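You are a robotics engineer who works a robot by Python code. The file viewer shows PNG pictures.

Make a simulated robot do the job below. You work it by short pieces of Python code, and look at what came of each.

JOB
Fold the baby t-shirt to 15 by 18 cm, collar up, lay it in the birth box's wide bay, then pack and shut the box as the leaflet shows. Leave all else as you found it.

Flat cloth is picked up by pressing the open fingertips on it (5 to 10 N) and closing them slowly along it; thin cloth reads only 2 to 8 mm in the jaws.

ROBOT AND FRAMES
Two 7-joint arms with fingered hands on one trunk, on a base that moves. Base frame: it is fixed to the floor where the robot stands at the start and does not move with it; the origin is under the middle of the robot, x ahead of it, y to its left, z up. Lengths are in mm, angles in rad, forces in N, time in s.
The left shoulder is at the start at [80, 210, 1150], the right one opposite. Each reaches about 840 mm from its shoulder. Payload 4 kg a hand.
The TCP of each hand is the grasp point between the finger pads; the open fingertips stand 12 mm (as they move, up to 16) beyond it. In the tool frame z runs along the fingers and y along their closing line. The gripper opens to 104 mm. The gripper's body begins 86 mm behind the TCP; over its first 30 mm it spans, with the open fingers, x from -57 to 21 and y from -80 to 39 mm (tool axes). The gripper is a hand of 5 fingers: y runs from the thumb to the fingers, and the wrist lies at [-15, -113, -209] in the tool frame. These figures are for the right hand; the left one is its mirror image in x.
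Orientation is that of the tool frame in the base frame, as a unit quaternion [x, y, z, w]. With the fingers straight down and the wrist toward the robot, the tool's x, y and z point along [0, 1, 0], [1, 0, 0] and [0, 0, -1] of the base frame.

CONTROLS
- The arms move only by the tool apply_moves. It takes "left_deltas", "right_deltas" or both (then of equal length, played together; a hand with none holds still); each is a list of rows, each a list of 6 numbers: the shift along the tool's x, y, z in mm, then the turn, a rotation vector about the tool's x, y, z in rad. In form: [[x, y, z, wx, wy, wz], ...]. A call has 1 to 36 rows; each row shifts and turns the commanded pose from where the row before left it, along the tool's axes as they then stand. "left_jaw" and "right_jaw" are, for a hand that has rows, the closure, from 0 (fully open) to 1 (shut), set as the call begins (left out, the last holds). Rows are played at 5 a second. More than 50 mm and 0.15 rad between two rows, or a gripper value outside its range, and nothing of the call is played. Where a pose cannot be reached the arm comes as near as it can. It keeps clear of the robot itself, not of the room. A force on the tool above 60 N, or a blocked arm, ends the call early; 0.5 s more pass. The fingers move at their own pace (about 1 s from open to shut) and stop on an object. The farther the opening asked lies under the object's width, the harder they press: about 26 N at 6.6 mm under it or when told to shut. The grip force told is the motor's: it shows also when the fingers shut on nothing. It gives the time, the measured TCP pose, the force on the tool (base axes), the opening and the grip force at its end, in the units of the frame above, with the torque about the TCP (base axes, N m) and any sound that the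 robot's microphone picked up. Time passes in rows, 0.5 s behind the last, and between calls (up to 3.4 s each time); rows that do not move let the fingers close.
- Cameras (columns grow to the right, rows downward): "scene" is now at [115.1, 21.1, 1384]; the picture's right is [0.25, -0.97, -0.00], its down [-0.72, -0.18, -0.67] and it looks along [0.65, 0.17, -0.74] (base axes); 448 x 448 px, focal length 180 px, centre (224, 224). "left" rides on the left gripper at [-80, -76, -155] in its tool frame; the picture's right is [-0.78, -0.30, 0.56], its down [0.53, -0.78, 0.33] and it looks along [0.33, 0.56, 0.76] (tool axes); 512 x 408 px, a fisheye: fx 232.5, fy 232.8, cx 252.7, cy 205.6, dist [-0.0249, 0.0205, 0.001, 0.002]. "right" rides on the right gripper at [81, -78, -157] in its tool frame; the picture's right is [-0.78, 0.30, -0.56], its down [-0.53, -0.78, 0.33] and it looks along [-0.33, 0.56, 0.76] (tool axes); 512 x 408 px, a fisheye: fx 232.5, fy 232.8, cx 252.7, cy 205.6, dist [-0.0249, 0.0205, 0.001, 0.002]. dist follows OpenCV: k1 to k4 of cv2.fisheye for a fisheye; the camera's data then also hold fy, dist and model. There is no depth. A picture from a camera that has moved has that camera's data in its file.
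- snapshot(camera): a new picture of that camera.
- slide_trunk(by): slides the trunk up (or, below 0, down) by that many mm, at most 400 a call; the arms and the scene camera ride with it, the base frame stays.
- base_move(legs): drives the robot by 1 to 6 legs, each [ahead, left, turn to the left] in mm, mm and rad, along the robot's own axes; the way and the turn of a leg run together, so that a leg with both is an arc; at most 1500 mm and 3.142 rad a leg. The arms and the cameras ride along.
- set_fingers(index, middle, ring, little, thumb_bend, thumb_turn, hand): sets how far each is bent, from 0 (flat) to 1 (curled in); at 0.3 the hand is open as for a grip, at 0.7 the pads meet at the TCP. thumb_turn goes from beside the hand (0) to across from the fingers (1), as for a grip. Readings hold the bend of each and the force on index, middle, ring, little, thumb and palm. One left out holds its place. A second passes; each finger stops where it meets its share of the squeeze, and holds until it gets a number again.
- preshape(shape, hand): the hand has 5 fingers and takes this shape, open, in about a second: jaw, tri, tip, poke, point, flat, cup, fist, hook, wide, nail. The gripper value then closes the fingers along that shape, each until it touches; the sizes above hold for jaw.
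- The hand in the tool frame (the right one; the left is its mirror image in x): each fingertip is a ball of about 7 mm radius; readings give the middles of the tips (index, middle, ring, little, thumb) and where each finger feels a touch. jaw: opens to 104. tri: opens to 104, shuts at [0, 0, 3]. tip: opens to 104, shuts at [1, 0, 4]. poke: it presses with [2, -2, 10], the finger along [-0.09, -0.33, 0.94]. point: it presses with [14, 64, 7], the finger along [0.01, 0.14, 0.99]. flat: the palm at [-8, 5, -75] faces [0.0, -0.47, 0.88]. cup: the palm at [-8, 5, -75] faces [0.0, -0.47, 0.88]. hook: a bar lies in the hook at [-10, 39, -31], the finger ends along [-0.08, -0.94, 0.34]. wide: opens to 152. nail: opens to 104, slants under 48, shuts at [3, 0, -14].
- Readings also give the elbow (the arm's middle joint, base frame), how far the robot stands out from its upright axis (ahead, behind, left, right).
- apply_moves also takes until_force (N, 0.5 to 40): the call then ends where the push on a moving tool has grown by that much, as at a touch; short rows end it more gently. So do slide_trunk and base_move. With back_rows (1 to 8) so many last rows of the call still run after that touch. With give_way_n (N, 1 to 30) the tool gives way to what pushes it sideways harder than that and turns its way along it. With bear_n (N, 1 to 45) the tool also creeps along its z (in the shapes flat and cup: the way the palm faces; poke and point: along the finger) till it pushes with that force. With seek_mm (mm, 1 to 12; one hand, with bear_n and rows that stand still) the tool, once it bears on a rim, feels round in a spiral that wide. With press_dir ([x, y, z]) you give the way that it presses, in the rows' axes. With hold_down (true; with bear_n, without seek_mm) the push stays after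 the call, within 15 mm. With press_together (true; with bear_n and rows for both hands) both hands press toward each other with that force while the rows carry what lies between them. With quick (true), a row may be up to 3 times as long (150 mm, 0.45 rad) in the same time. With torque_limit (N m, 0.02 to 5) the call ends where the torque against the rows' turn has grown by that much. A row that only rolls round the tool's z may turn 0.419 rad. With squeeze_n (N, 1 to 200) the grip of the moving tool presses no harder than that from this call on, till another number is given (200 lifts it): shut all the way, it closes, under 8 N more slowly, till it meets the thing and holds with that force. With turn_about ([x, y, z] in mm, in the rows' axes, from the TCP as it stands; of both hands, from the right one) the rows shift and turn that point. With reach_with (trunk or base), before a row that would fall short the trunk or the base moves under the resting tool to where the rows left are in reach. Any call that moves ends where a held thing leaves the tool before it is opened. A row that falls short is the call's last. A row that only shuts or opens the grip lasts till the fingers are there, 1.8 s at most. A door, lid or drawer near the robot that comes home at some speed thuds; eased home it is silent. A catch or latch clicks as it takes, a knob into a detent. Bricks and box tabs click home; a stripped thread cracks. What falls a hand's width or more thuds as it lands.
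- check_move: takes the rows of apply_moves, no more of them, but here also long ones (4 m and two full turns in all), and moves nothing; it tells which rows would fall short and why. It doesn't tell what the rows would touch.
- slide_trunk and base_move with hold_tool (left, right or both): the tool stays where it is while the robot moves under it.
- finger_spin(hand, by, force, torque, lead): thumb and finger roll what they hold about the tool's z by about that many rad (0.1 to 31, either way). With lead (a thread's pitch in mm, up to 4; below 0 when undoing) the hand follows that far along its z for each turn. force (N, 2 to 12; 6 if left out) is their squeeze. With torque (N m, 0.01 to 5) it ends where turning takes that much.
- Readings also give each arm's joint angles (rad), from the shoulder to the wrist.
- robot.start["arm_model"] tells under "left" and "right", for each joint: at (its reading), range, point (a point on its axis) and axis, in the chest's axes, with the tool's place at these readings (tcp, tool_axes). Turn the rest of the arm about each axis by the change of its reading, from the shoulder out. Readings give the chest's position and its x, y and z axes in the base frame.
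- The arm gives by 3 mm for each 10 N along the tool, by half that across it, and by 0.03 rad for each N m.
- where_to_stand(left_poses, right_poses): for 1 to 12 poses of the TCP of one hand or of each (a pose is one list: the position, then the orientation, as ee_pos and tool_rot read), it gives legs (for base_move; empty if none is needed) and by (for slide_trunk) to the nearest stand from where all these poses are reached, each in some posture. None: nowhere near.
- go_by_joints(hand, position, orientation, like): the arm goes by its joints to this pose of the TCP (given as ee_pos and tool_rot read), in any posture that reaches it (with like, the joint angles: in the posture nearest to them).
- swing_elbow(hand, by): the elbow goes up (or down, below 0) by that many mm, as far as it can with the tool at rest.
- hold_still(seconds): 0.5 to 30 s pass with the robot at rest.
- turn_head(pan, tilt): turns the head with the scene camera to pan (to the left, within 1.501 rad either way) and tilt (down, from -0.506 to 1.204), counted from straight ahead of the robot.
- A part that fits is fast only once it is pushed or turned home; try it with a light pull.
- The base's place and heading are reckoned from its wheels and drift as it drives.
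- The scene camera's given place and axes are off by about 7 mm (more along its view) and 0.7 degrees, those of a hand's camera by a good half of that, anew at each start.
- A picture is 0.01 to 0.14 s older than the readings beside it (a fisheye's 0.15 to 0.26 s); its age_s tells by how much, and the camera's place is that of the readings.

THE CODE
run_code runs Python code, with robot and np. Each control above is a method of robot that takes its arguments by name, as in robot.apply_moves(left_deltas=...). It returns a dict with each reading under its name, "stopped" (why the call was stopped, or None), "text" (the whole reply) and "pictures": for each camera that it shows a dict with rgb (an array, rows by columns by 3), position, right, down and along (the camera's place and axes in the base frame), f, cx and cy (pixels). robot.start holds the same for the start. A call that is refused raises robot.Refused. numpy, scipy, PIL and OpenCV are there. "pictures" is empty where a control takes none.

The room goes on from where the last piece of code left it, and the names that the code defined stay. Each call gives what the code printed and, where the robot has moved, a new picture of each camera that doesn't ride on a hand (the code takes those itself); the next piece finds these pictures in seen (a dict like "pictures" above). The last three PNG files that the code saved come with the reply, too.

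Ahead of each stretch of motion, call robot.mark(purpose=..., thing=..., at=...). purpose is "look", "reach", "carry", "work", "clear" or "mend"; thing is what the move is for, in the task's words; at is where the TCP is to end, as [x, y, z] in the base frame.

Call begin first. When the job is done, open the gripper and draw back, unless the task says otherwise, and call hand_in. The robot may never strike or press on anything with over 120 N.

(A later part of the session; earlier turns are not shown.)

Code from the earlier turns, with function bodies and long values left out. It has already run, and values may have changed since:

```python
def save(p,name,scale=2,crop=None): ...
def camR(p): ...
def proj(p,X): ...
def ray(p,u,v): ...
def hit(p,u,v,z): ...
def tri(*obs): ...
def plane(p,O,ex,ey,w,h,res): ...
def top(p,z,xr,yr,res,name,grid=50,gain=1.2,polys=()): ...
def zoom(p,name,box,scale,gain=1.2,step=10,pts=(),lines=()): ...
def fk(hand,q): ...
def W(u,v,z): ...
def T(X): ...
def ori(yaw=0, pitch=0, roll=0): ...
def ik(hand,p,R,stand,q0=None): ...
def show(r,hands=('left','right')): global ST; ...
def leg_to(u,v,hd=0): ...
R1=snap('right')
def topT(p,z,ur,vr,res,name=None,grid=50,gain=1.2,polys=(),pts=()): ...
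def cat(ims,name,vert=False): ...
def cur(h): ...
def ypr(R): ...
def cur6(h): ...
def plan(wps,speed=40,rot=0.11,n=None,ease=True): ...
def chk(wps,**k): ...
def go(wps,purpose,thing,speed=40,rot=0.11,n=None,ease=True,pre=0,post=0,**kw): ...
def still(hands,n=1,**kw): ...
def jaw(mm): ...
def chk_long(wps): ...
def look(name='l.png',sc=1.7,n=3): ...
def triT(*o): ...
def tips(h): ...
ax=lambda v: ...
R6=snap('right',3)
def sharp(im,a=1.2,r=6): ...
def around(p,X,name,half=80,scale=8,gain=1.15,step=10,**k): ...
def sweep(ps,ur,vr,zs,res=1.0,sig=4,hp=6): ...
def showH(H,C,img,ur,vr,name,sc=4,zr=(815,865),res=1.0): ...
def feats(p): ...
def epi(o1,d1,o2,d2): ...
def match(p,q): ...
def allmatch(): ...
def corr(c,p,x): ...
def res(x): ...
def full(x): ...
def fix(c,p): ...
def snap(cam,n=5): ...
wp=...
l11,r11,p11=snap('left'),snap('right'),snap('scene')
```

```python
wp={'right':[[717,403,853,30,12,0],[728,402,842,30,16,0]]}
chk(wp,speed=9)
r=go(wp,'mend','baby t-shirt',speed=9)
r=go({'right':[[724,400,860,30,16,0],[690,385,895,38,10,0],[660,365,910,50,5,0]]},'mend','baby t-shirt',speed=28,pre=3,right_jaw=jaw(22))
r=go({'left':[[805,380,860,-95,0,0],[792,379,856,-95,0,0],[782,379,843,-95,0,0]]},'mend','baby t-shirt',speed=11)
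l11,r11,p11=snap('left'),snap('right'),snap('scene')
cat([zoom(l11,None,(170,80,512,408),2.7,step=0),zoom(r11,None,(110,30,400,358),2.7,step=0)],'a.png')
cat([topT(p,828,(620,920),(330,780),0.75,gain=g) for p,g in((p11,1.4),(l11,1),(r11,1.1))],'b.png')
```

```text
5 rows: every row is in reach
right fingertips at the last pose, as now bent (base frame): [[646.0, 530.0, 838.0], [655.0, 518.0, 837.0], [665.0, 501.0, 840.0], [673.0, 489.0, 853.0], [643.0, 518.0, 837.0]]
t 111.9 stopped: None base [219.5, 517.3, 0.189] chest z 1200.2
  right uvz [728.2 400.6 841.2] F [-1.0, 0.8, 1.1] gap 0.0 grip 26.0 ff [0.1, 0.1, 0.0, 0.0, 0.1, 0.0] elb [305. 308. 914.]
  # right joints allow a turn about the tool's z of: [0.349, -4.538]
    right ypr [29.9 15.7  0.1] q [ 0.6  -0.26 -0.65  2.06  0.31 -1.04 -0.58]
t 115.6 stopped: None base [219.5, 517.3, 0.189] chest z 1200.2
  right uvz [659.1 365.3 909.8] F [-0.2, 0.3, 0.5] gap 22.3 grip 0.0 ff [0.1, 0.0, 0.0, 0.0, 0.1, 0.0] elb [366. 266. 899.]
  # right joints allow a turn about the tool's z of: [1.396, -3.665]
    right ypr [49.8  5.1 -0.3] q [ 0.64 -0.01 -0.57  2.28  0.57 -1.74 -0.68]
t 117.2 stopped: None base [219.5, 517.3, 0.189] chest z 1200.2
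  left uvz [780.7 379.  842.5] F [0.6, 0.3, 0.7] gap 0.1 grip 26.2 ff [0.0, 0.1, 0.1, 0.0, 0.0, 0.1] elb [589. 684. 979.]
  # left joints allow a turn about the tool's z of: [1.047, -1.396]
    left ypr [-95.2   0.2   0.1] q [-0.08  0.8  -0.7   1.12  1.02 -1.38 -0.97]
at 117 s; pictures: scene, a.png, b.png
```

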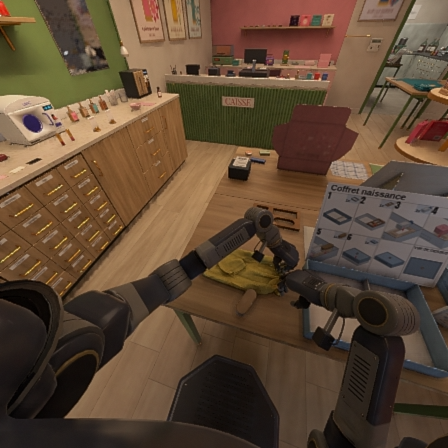

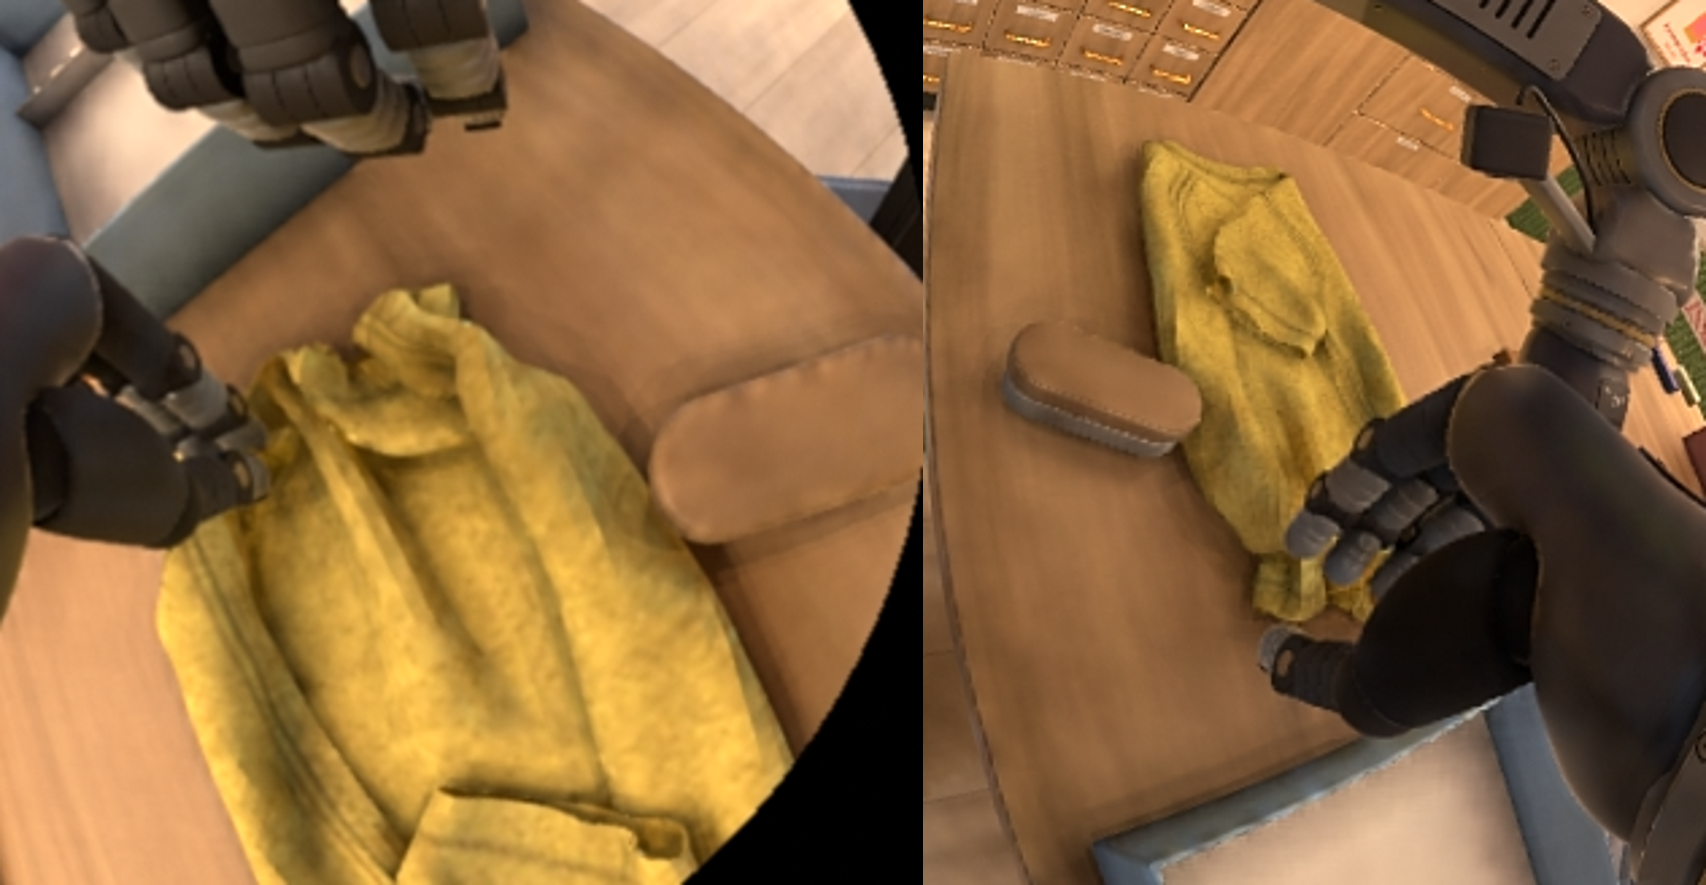

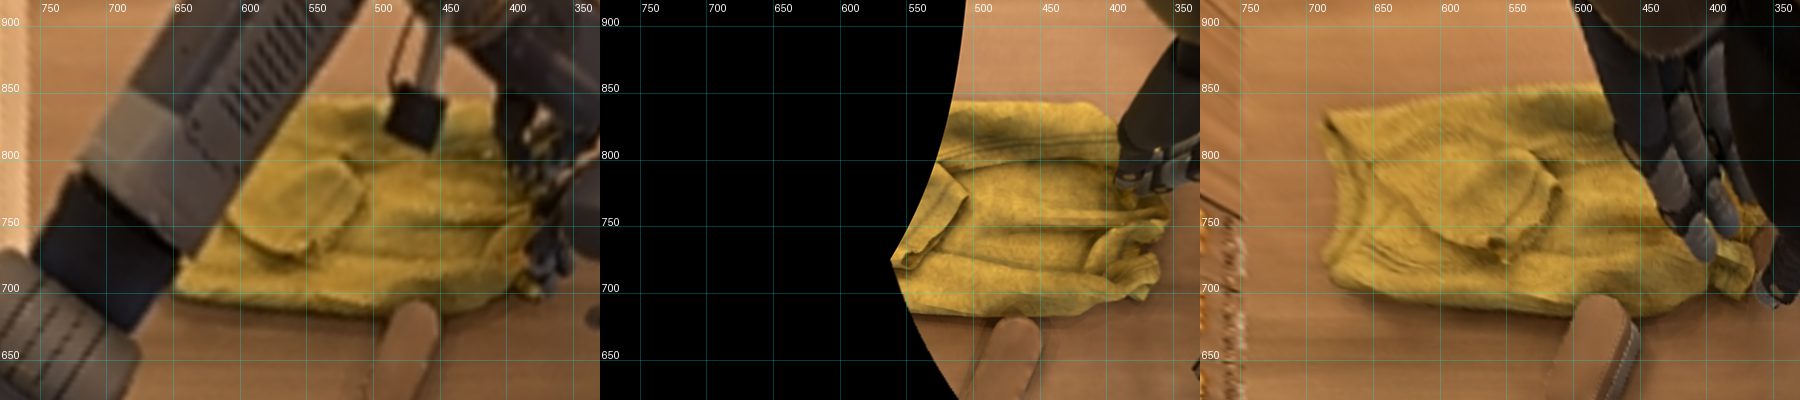

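```python
r=go({'left':[[795,378,846,-95,0,0],[812,377,843,-95,0,0]]},'mend','baby t-shirt',speed=11)
r=go({'left':[[813,377,862,-95,0,0],[830,385,900,-95,0,0]]},'mend','baby t-shirt',speed=25,pre=3,left_jaw=jaw(24))
l12,r12,p12=snap('left'),snap('right'),snap('scene')
around(l12,(760,400,835),'l.png',half=100,scale=6.5)
cat([topT(p,828,(620,920),(330,780),0.75,gain=g) for p,g in((p12,1.4),(l12,1),(r12,1.1))],'b.png')
```

```text
t 118.5 stopped: None base [219.5, 517.3, 0.189] chest z 1200.2
  left uvz [814.2 376.6 842.3] F [0.3, -0.4, 0.1] gap 0.1 grip 25.6 ff [0.0, 0.0, 0.0, 0.0, 0.0, 0.1] elb [ 605.  675. 1000.]
  # left joints allow a turn about the tool's z of: [0.698, -1.571]
    left ypr [-94.6  -0.   -0.1] q [-0.12  0.89 -0.67  0.95  1.06 -1.35 -1.04]
t 121.0 stopped: None base [219.5, 517.3, 0.189] chest z 1200.2
  left uvz [828.9 383.8 899. ] F [-0.4, 0.0, -0.2] gap 21.4 grip 0.2 ff [0.0, 0.0, 0.0, 0.1, 0.0, 0.1] elb [ 626.  673. 1024.]
  # left joints allow a turn about the tool's z of: [0.698, -3.142]
    left ypr [-95.3  -0.4  -0.3] q [-0.12  1.   -0.64  0.95  1.09 -1.47 -1.  ]
at 121 s; pictures: scene, l.png, b.png
```

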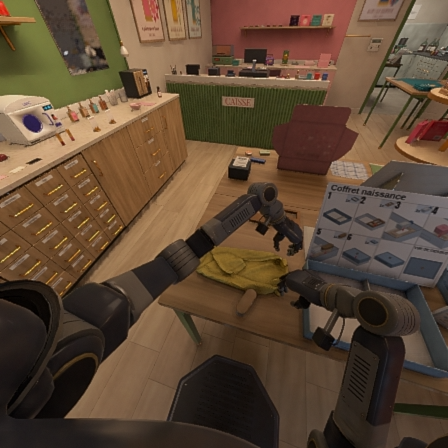

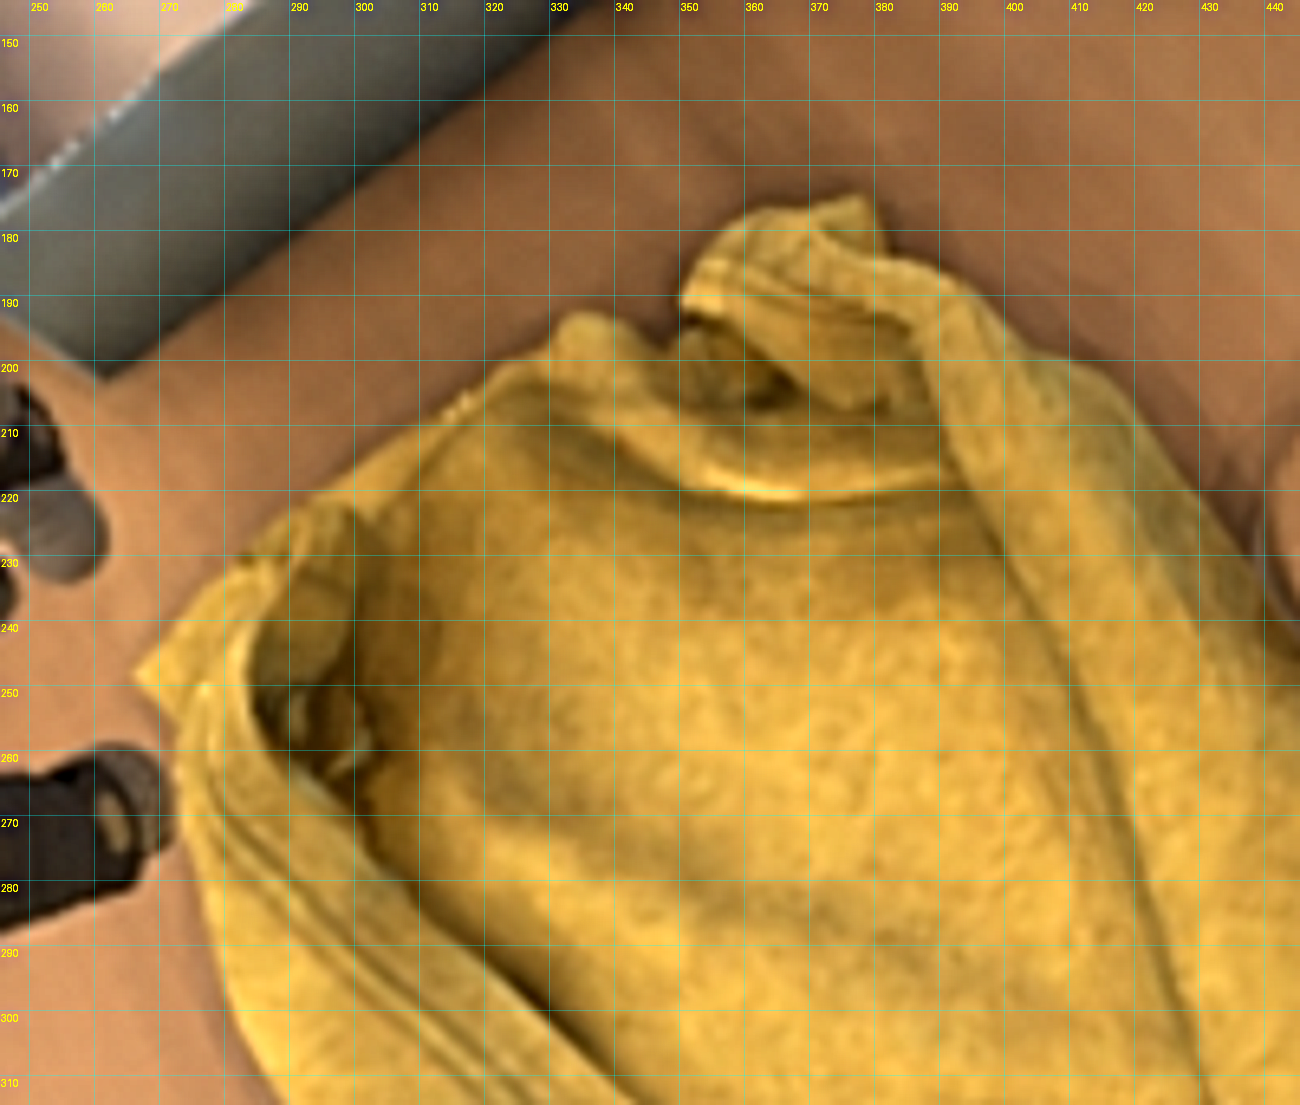

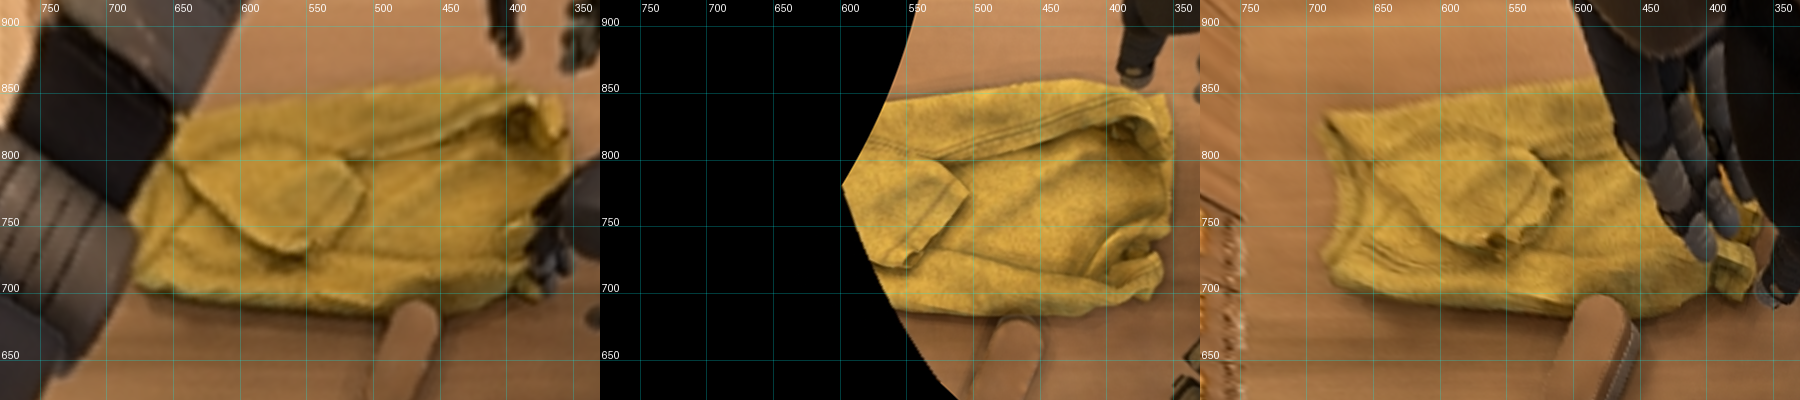

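```python
r6,r1=fix('right',R6),fix('right',R1)
cat([topT(p,z,(570,880),(-60,350),0.5,gain=1.2,grid=50) for p,z in((r6,880),(r1,880))],'a.png')
cat([topT(p,z,(570,880),(-60,350),0.5,gain=1.2,grid=50) for p,z in((r6,823),(r1,823))],'b.png')
print('far-left rim',triT((r6,351/2.5,474/2.5),(r1,174/2.4,478/2.4)))
print('far-left floor',triT((r6,331/2.5,527/2.5),(r1,184/2.4,514/2.4)))
print('div far top',triT((r6,576/2.5,657/2.5),(r1,420/2.4,672/2.4)))
```

```text
far-left rim (array([830.1, 296.8, 877.7]), [0.0, 0.0])
far-left floor (array([825.5, 292.6, 827. ]), [0.1, 0.1])
div far top (array([821.5,  95.4, 850.1]), [0.3, 0.3])
at 121 s; pictures: a.png, b.png
```

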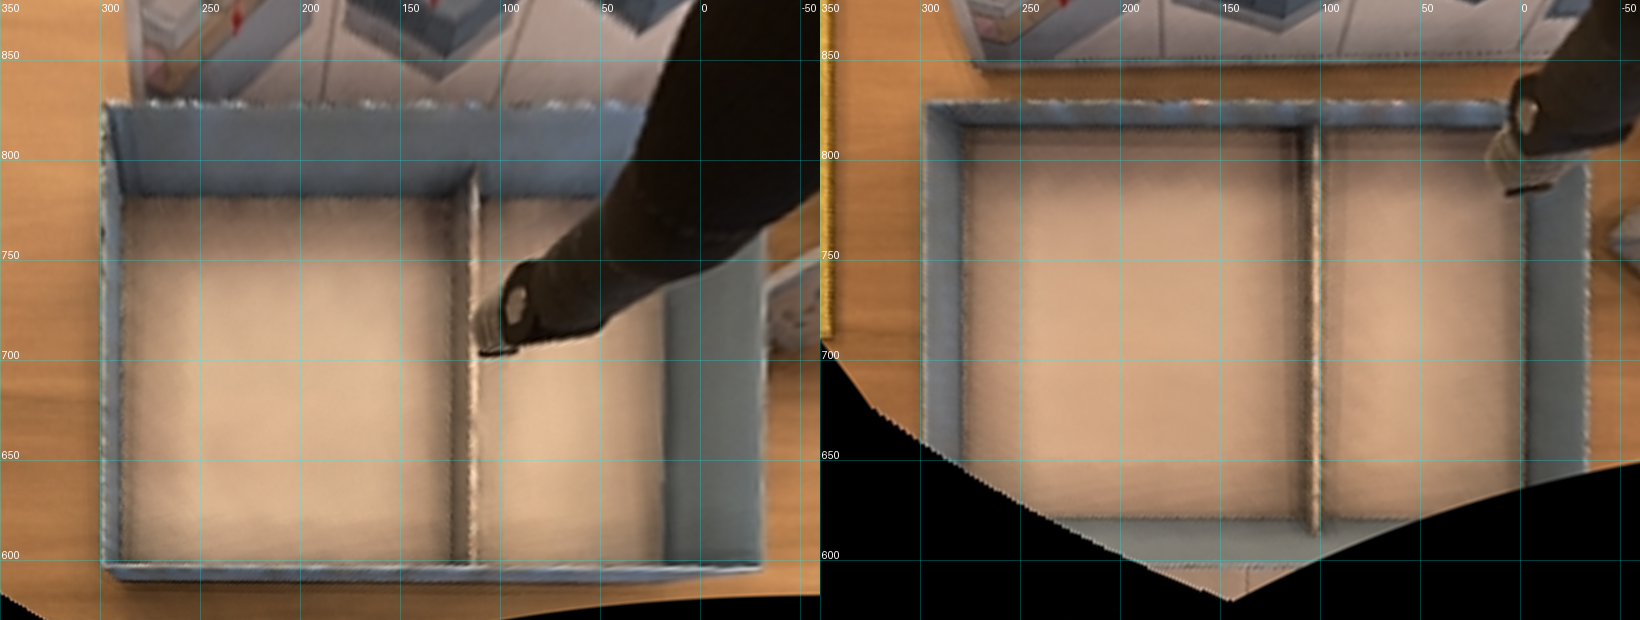

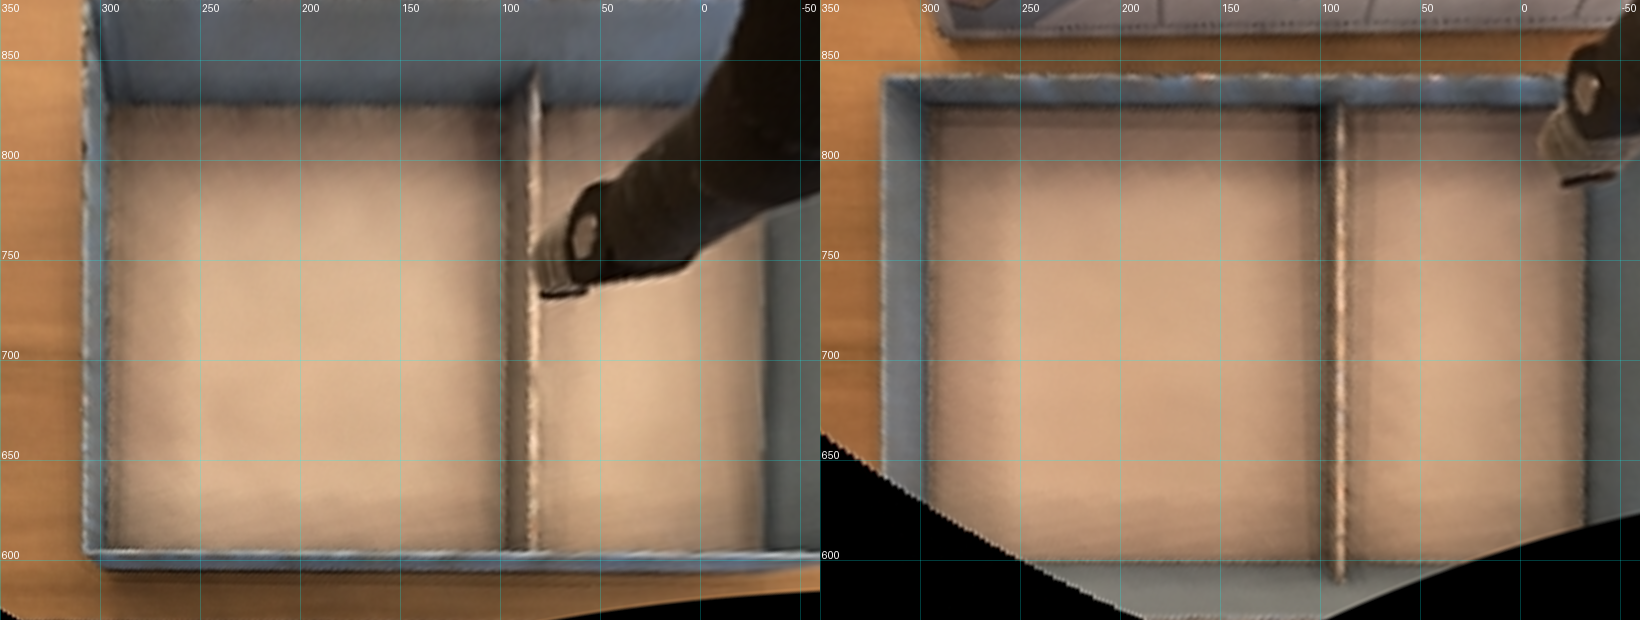

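```python
wp={'left':[[822,450,905,-80,0,0],[808,495,897,-55,0,-5],[803,497,890,-40,0,-8]],'right':[[690,362,915,48,4,0],[775,365,910,40,2,4],[825,383,895,30,0,8]]}
chk(wp,speed=30)
```

```text
11 rows: every row is in reach
left fingertips at the last pose, as now bent (base frame): [[717.0, 615.0, 888.0], [725.0, 630.0, 886.0], [734.0, 644.0, 887.0], [745.0, 658.0, 897.0], [686.0, 640.0, 888.0]]
right fingertips at the last pose, as now bent (base frame): [[755.0, 539.0, 893.0], [766.0, 526.0, 891.0], [778.0, 513.0, 892.0], [789.0, 503.0, 902.0], [731.0, 510.0, 893.0]]
at 121 s; pictures: scene
```

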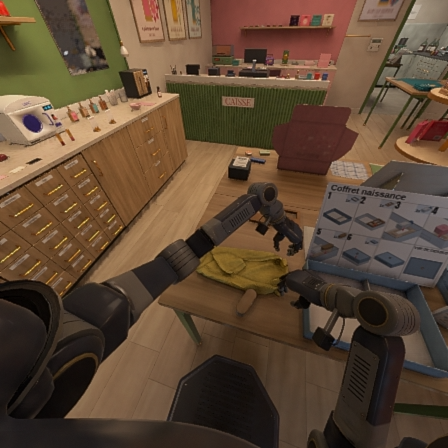

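```python
r=go(wp,'mend','baby t-shirt',speed=30,right_jaw=jaw(26),left_jaw=jaw(26))
l13,r13=snap('left'),snap('right')
pr=[W(t[0],t[1],836) for t in np.r_[tips('right')[[0,1,2,4]],tips('left')[[0,1,2,4]]]]
cat([around(l13,(795,450,835),None,half=105,scale=4.2,pts=pr),around(r13,(795,430,835),None,half=105,scale=4.2,pts=pr)],'a.png')
ur,vr=(660,880),(340,560)
H,C,img=sweep([r13,l12],ur,vr,np.arange(816,876,1.5)); showH(H,C,img,ur,vr,'b.png',zr=(820,870))
```

```text
t 124.3 stopped: None base [219.5, 517.3, 0.189] chest z 1200.6
  left uvz [803.5 498.6 891. ] F [0.1, -0.1, -0.3] gap 24.1 grip 0.0 ff [0.0, 0.0, 0.1, 0.0, 0.0, 0.0] elb [520. 730. 935.]
  right uvz [824.6 384.5 896. ] F [0.5, -1.0, 0.8] gap 25.6 grip 0.0 ff [0.0, 0.1, 0.1, 0.0, 0.1, 0.1] elb [513. 206. 934.]
  # left joints allow a turn about the tool's z of: [2.793, -1.571]
  # right joints allow a turn about the tool's z of: [1.396, -2.793]
    left ypr [-39.7   0.2  -7.9] q [ 0.22  0.55 -0.61  1.64  0.59 -1.45 -0.12]
    right ypr [30.  -0.2  8.3] q [ 0.39  0.53 -0.58  1.68  0.56 -1.49 -0.1 ]
at 124 s; pictures: scene, a.png, b.png
```

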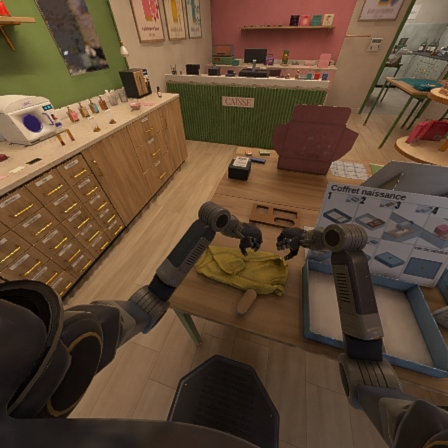

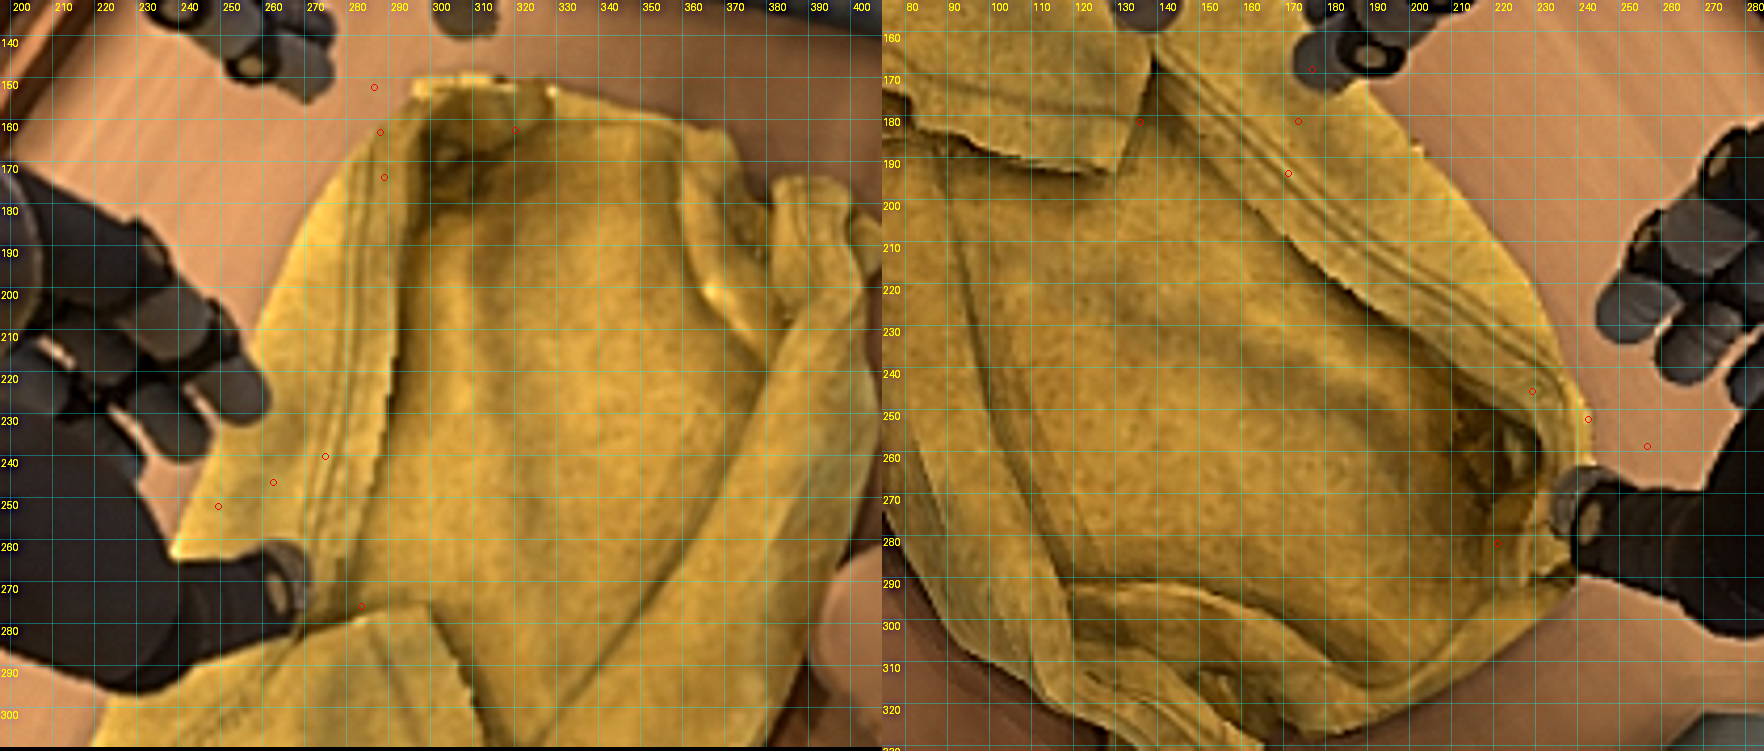

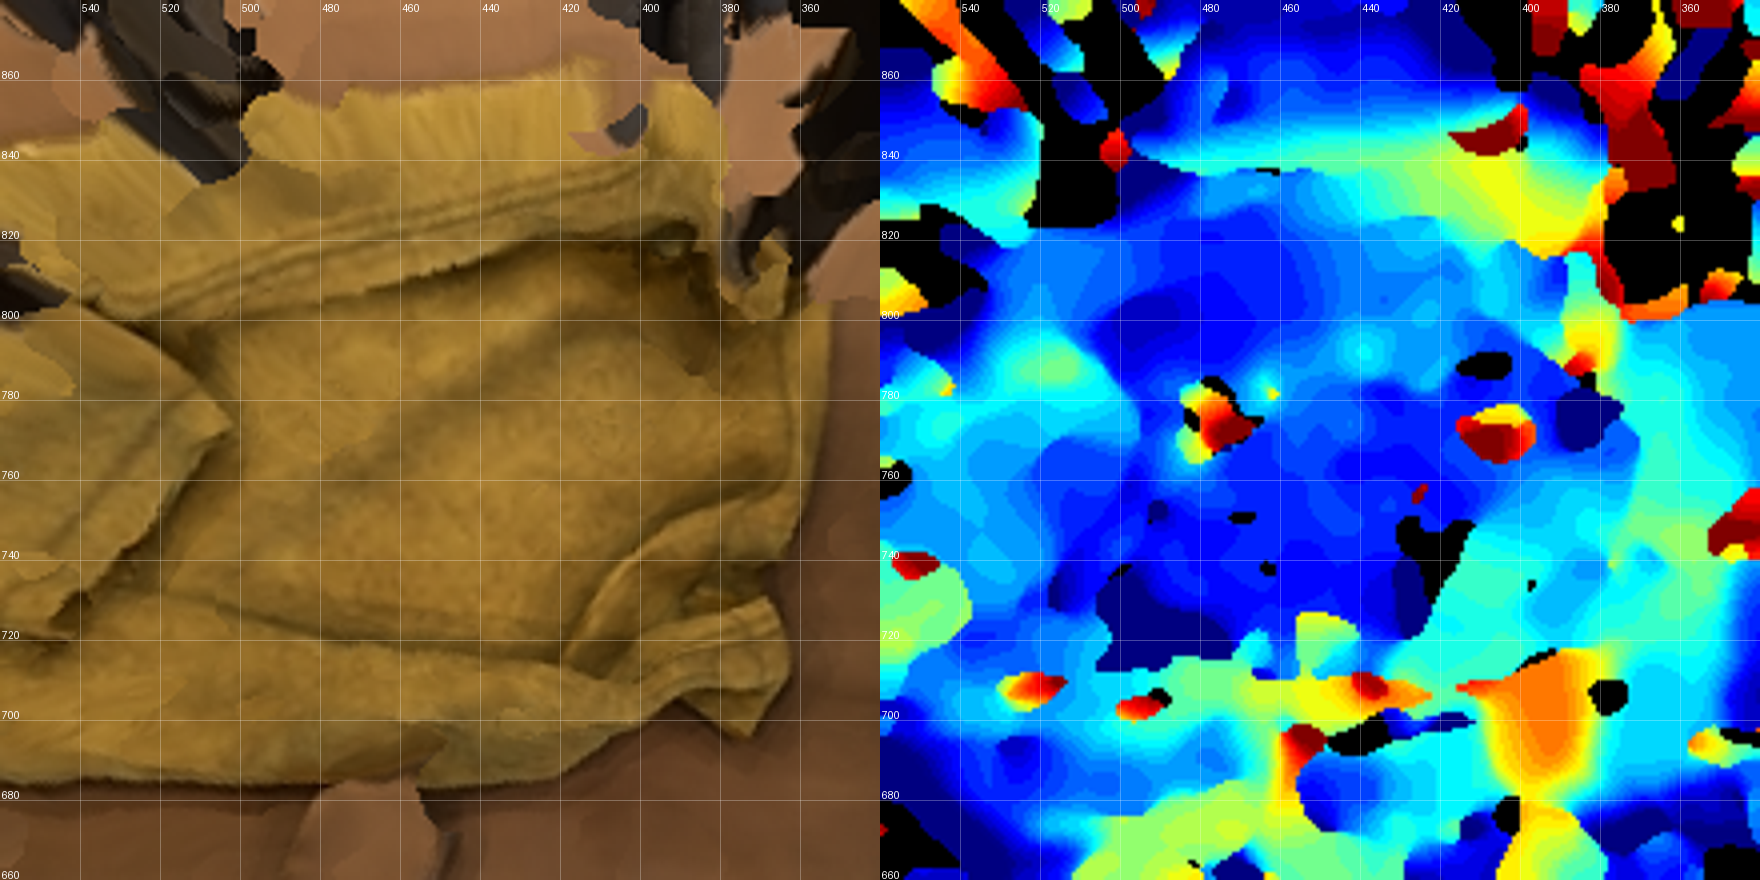

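```python
wp={'left':[[809,486,860,-38,0,-9],[809,486,837,-38,0,-9]],'right':[[829,393,868,25,0,9],[829,393,846,25,0,9]]}
chk(wp,speed=18)
r=go(wp,'mend','baby t-shirt',speed=18)
r=still(['left','right'],5,left_jaw=1,right_jaw=1)
wp={'left':[[814,486,855,-38,0,-9],[816,486,874,-38,0,-9]],'right':[[829,393,861,25,0,9],[824,393,876,25,0,9]]}
r=go(wp,'mend','baby t-shirt',speed=12)
l13,r13,p13=snap('left'),snap('right'),snap('scene')
cat([around(l13,(795,450,835),None,half=125,scale=3.5,step=0),around(r13,(795,430,835),None,half=125,scale=3.5,step=0)],'a.png')
```

```text
5 rows: every row is in reach
left fingertips at the last pose, as now bent (base frame): [[726.0, 604.0, 834.0], [734.0, 618.0, 831.0], [742.0, 632.0, 833.0], [753.0, 647.0, 842.0], [693.0, 628.0, 834.0]]
right fingertips at the last pose, as now bent (base frame): [[761.0, 548.0, 843.0], [770.0, 534.0, 841.0], [781.0, 521.0, 842.0], [792.0, 509.0, 851.0], [731.0, 520.0, 843.0]]
t 125.7 stopped: None base [219.5, 517.3, 0.189] chest z 1200.6
  left uvz [807.9 483.5 838.4] F [0.0, -0.5, 0.8] gap 24.1 grip 0.0 ff [0.1, 0.1, 0.0, 0.1, 0.0, 0.1] elb [499. 722. 924.]
  right uvz [828.5 391.3 845.6] F [0.7, 0.1, -0.4] gap 25.6 grip 0.0 ff [0.0, 0.1, 0.0, 0.0, 0.0, 0.0] elb [487. 218. 918.]
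  # left joints allow a turn about the tool's z of: [2.094, -1.92]
  # right joints allow a turn about the tool's z of: [1.745, -2.793]
    left ypr [-37.9   0.3  -9.1] q [ 0.19  0.47 -0.62  1.53  0.54 -1.29 -0.14]
    right ypr [25.   0.1  9. ] q [ 0.37  0.42 -0.6   1.61  0.47 -1.33 -0.08]
t 127.6 stopped: None base [219.5, 517.3, 0.189] chest z 1200.6
  left uvz [807.9 483.5 838.4] F [0.1, -0.1, 0.4] gap 0.2 grip 26.3 ff [0.0, 0.1, 0.0, 0.0, 0.1, 0.1] elb [499. 722. 924.]
  right uvz [828.6 391.5 845.9] F [0.4, -0.3, 0.4] gap 0.0 grip 25.6 ff [0.0, 0.0, 0.0, 0.0, 0.0, 0.0] elb [487. 218. 919.]
  # left joints allow a turn about the tool's z of: [2.094, -1.92]
  # right joints allow a turn about the tool's z of: [1.745, -2.793]
t 129.1 stopped: None base [219.5, 517.3, 0.189] chest z 1200.6
  left uvz [816.1 487.7 872.3] F [0.3, 0.1, -0.2] gap 0.2 grip 26.5 ff [0.0, 0.0, 0.1, 0.0, 0.1, 0.1] elb [523. 722. 938.]
  right uvz [824.5 396.  874.9] F [0.5, 0.4, -0.1] gap 0.0 grip 26.3 ff [0.0, 0.1, 0.1, 0.0, 0.0, 0.1] elb [498. 212. 922.]
  # left joints allow a turn about the tool's z of: [2.094, -2.967]
  # right joints allow a turn about the tool's z of: [1.396, -2.967]
    left ypr [-38.   -0.1  -8.9] q [ 0.17  0.56 -0.6   1.55  0.57 -1.38 -0.09]
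    right ypr [25.   0.1  9. ] q [ 0.36  0.46 -0.59  1.68  0.48 -1.42 -0.02]
at 130 s; pictures: scene, a.png
```

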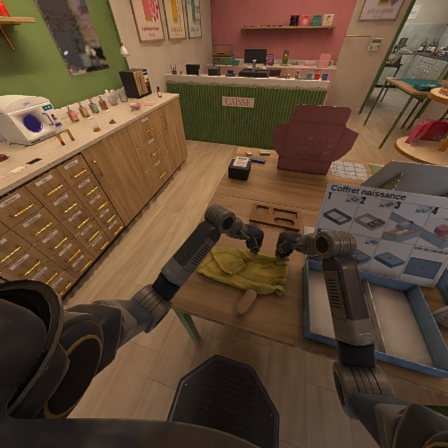

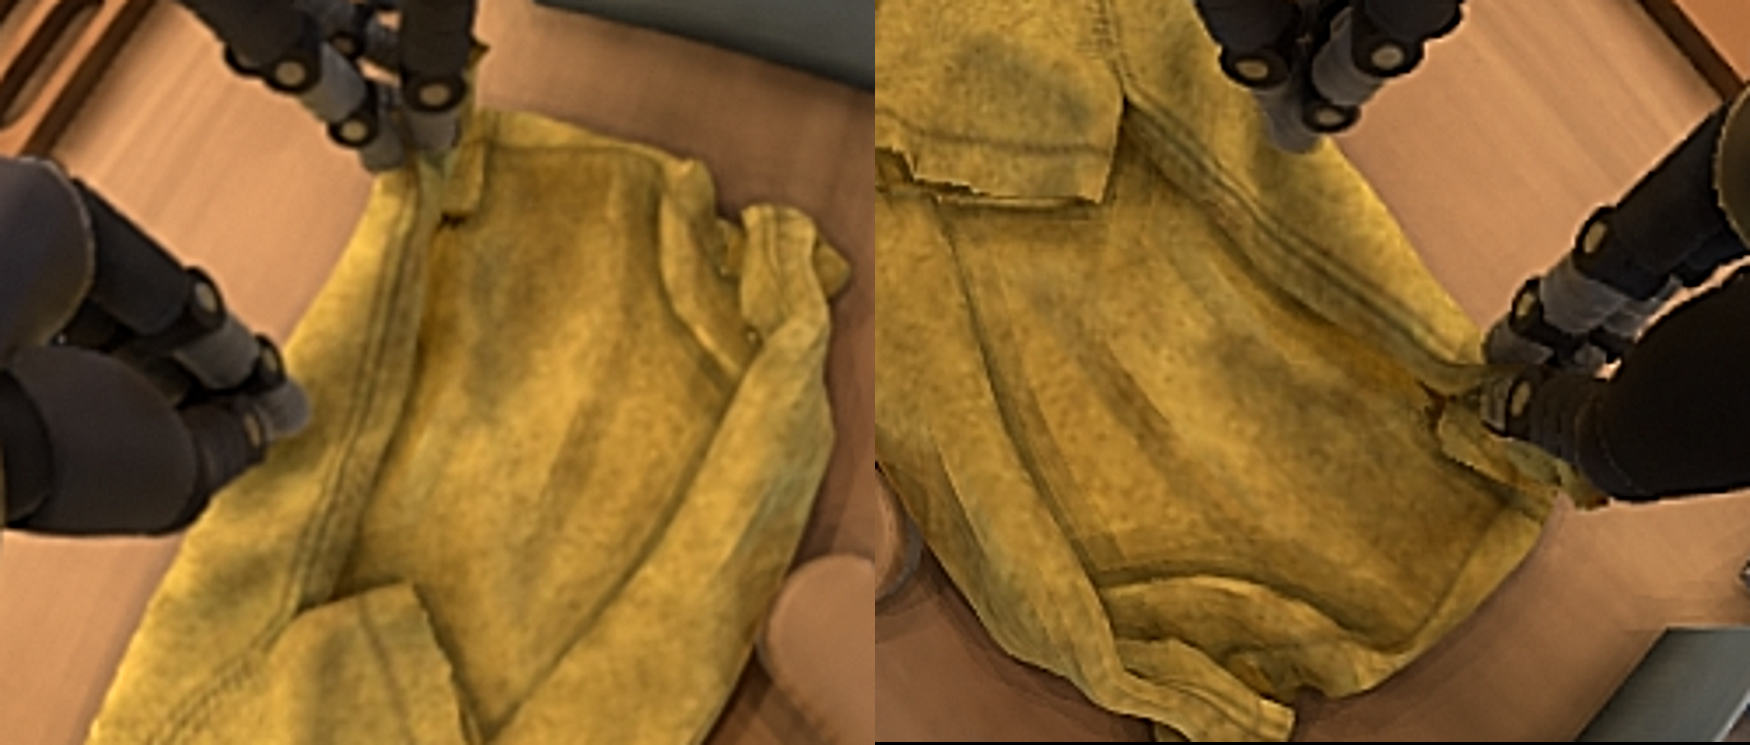

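```python
ur,vr=(660,880),(340,560)
H,C,img=sweep([r13,l13],ur,vr,np.arange(816,886,1.5)); showH(H,C,img,ur,vr,'b.png',zr=(820,870))
for v in (520,500,485,470,450,430): print(v,[ (int(H[880-u,560-v]) if C[880-u,560-v]>.45 else 0) for u in range(780,860,5)])
```

```text
520 [832, 832, 832, 834, 834, 834, 835, 835, 834, 885, 816, 816, 0, 0, 0, 844]
500 [831, 856, 834, 823, 816, 832, 834, 832, 831, 829, 0, 0, 0, 0, 0, 841]
485 [840, 826, 825, 823, 817, 816, 834, 834, 832, 831, 825, 822, 820, 820, 817, 859]
470 [828, 841, 831, 831, 826, 817, 816, 828, 823, 820, 817, 816, 0, 0, 853, 847]
450 [826, 831, 831, 829, 832, 831, 826, 837, 865, 853, 852, 847, 820, 816, 0, 847]
430 [823, 825, 831, 834, 832, 831, 885, 880, 874, 856, 846, 885, 880, 876, 868, 861]
at 130 s; pictures: b.png
```

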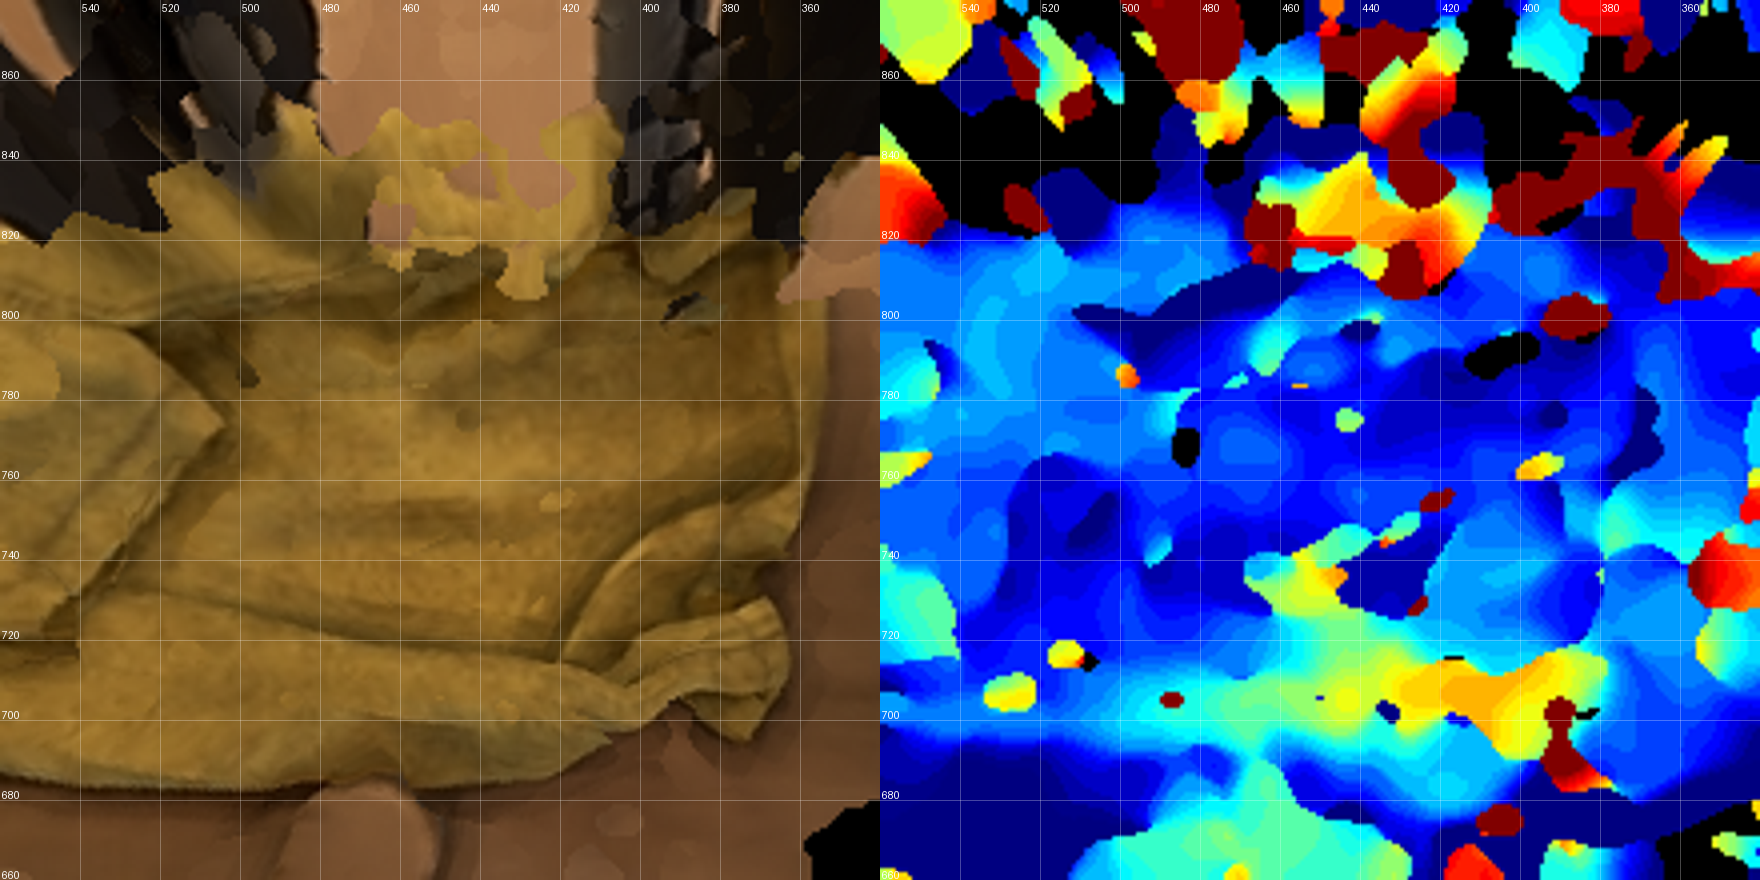

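```python
wp={'left':[[812,484,858,-38,0,-9],[812,484,835,-38,0,-9]],'right':[[821,392,881,25,0,9],[820,390,884,25,0,9]]}
r=go(wp,'mend','baby t-shirt',speed=14,pre=2,left_jaw=jaw(28))
r=still(['left'],5,left_jaw=1)
r=go({'left':[[814,486,855,-38,0,-9],[814,488,874,-38,0,-9]]},'mend','baby t-shirt',speed=14)
l13,r13,p13=snap('left'),snap('right'),snap('scene')
cat([around(l13,(795,450,835),None,half=125,scale=3.5,step=0),around(r13,(795,430,835),None,half=125,scale=3.5,step=0)],'a.png')
```

```text
t 132.3 stopped: None base [219.5, 517.3, 0.189] chest z 1200.6
  left uvz [811.4 482.3 836.6] F [-0.4, -0.1, 1.6] gap 26.1 grip 0.0 ff [0.0, 0.1, 0.1, 0.0, 0.0, 0.1] elb [502. 717. 928.]
  right uvz [820.1 388.6 884.4] F [-0.2, 1.3, -1.3] gap 0.0 grip 25.7 ff [0.0, 0.0, 0.0, 0.0, 0.0, 0.1] elb [500. 215. 927.]
  # left joints allow a turn about the tool's z of: [1.92, -1.92]
  # right joints allow a turn about the tool's z of: [1.396, -2.967]
    left ypr [-37.9   0.   -8.9] q [ 0.17  0.48 -0.62  1.51  0.54 -1.29 -0.14]
    right ypr [25.   0.1  9. ] q [ 0.37  0.47 -0.58  1.71  0.48 -1.45 -0.02]
t 133.8 stopped: None base [219.5, 517.3, 0.189] chest z 1200.6
  left uvz [811.9 483.1 838.7] F [0.9, -1.7, 2.5] gap 0.0 grip 22.4 ff [0.0, 0.1, 0.1, 0.0, 0.0, 0.0] elb [505. 720. 930.]
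  # left joints allow a turn about the tool's z of: [1.92, -1.92]
t 135.2 stopped: None base [219.5, 517.3, 0.189] chest z 1200.6
  left uvz [814.  488.4 872.2] F [-0.2, 0.0, 0.3] gap 0.0 grip 26.5 ff [0.0, 0.1, 0.0, 0.1, 0.0, 0.0] elb [520. 727. 934.]
  # left joints allow a turn about the tool's z of: [2.094, -2.967]
    left ypr [-38.    0.2  -9.2] q [ 0.2   0.55 -0.62  1.56  0.58 -1.37 -0.1 ]
at 135 s; pictures: scene, a.png
```

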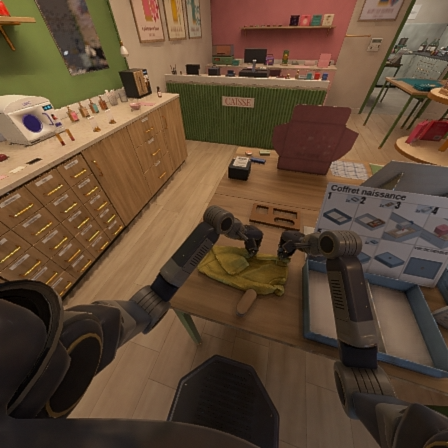

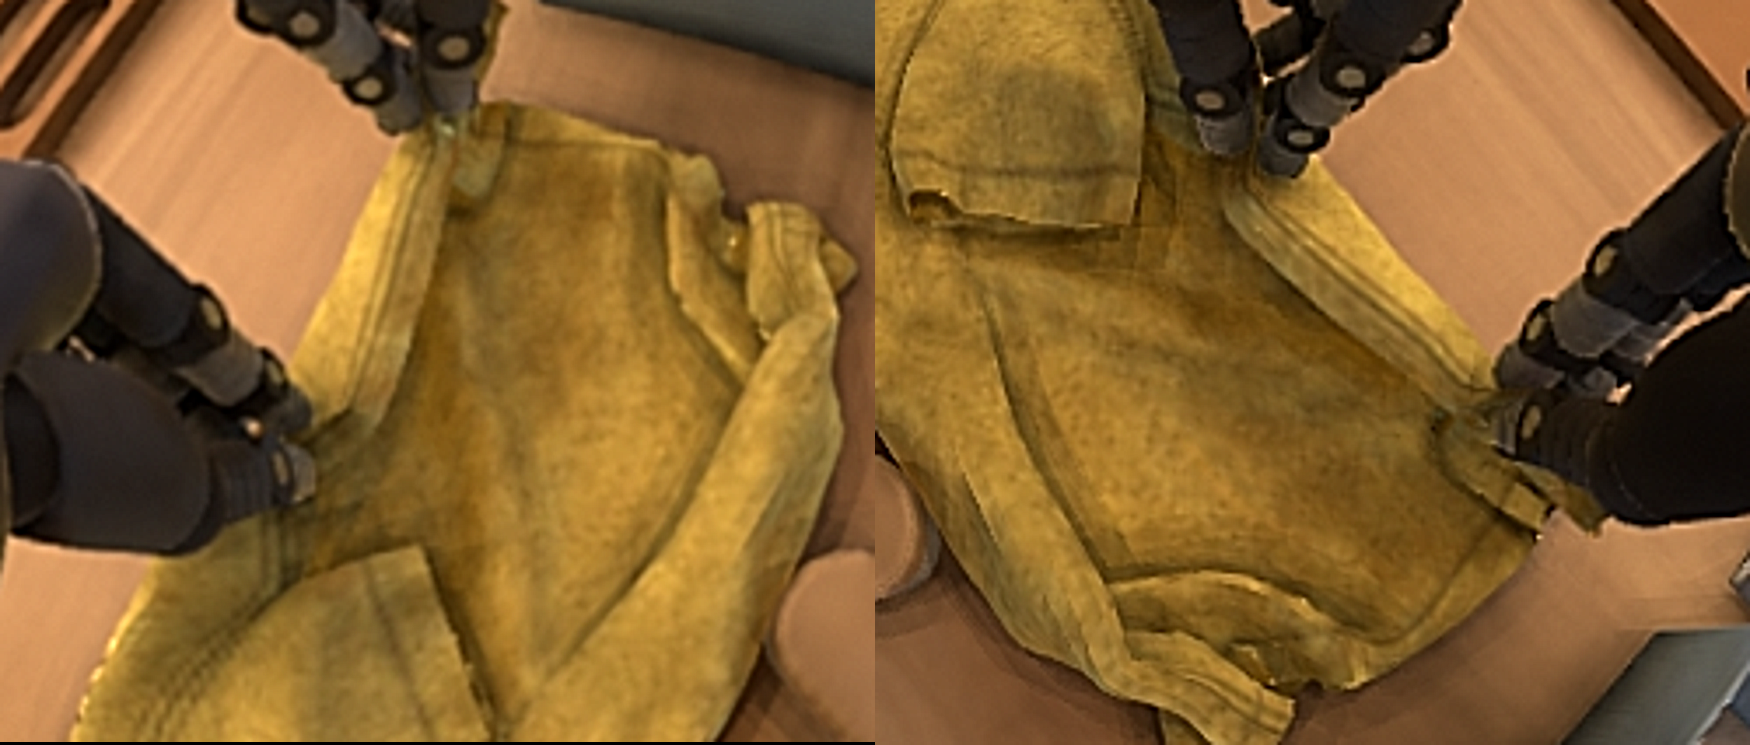

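```python
wp={'left':[[800,488,868,-38,5,-9],[784,488,846,-38,10,-9]],'right':[[802,390,872,25,5,9],[784,390,848,25,10,9]]}
r=go(wp,'mend','baby t-shirt',speed=12)
l13,r13,p13=snap('left'),snap('right'),snap('scene')
cat([around(l13,(785,450,835),None,half=125,scale=3.5,step=0),around(r13,(785,430,835),None,half=125,scale=3.5,step=0)],'a.png')
cat([topT(p,829,(620,920),(330,780),0.75,gain=g) for p,g in((p13,1.4),(l13,1),(r13,1.1))],'b.png')
```

```text
t 137.0 stopped: None base [219.5, 517.3, 0.189] chest z 1200.6
  left uvz [784.1 488.7 844.9] F [-0.1, -0.3, 0.0] gap 0.0 grip 25.6 ff [0.0, 0.0, 0.0, 0.0, 0.0, 0.0] elb [441. 716. 903.]
  right uvz [783.7 390.3 849.8] F [0.4, 0.3, 0.3] gap 0.0 grip 26.4 ff [0.0, 0.0, 0.0, 0.0, 0.0, 0.0] elb [400. 248. 900.]
  # left joints allow a turn about the tool's z of: [2.967, -1.92]
  # right joints allow a turn about the tool's z of: [1.745, -3.316]
    left ypr [-38.    9.8  -9. ] q [ 0.3   0.27 -0.63  1.71  0.54 -1.17 -0.27]
    right ypr [25.   9.8  8.8] q [ 0.48  0.12 -0.58  1.86  0.43 -1.21 -0.26]
at 137 s; pictures: scene, a.png, b.png
```

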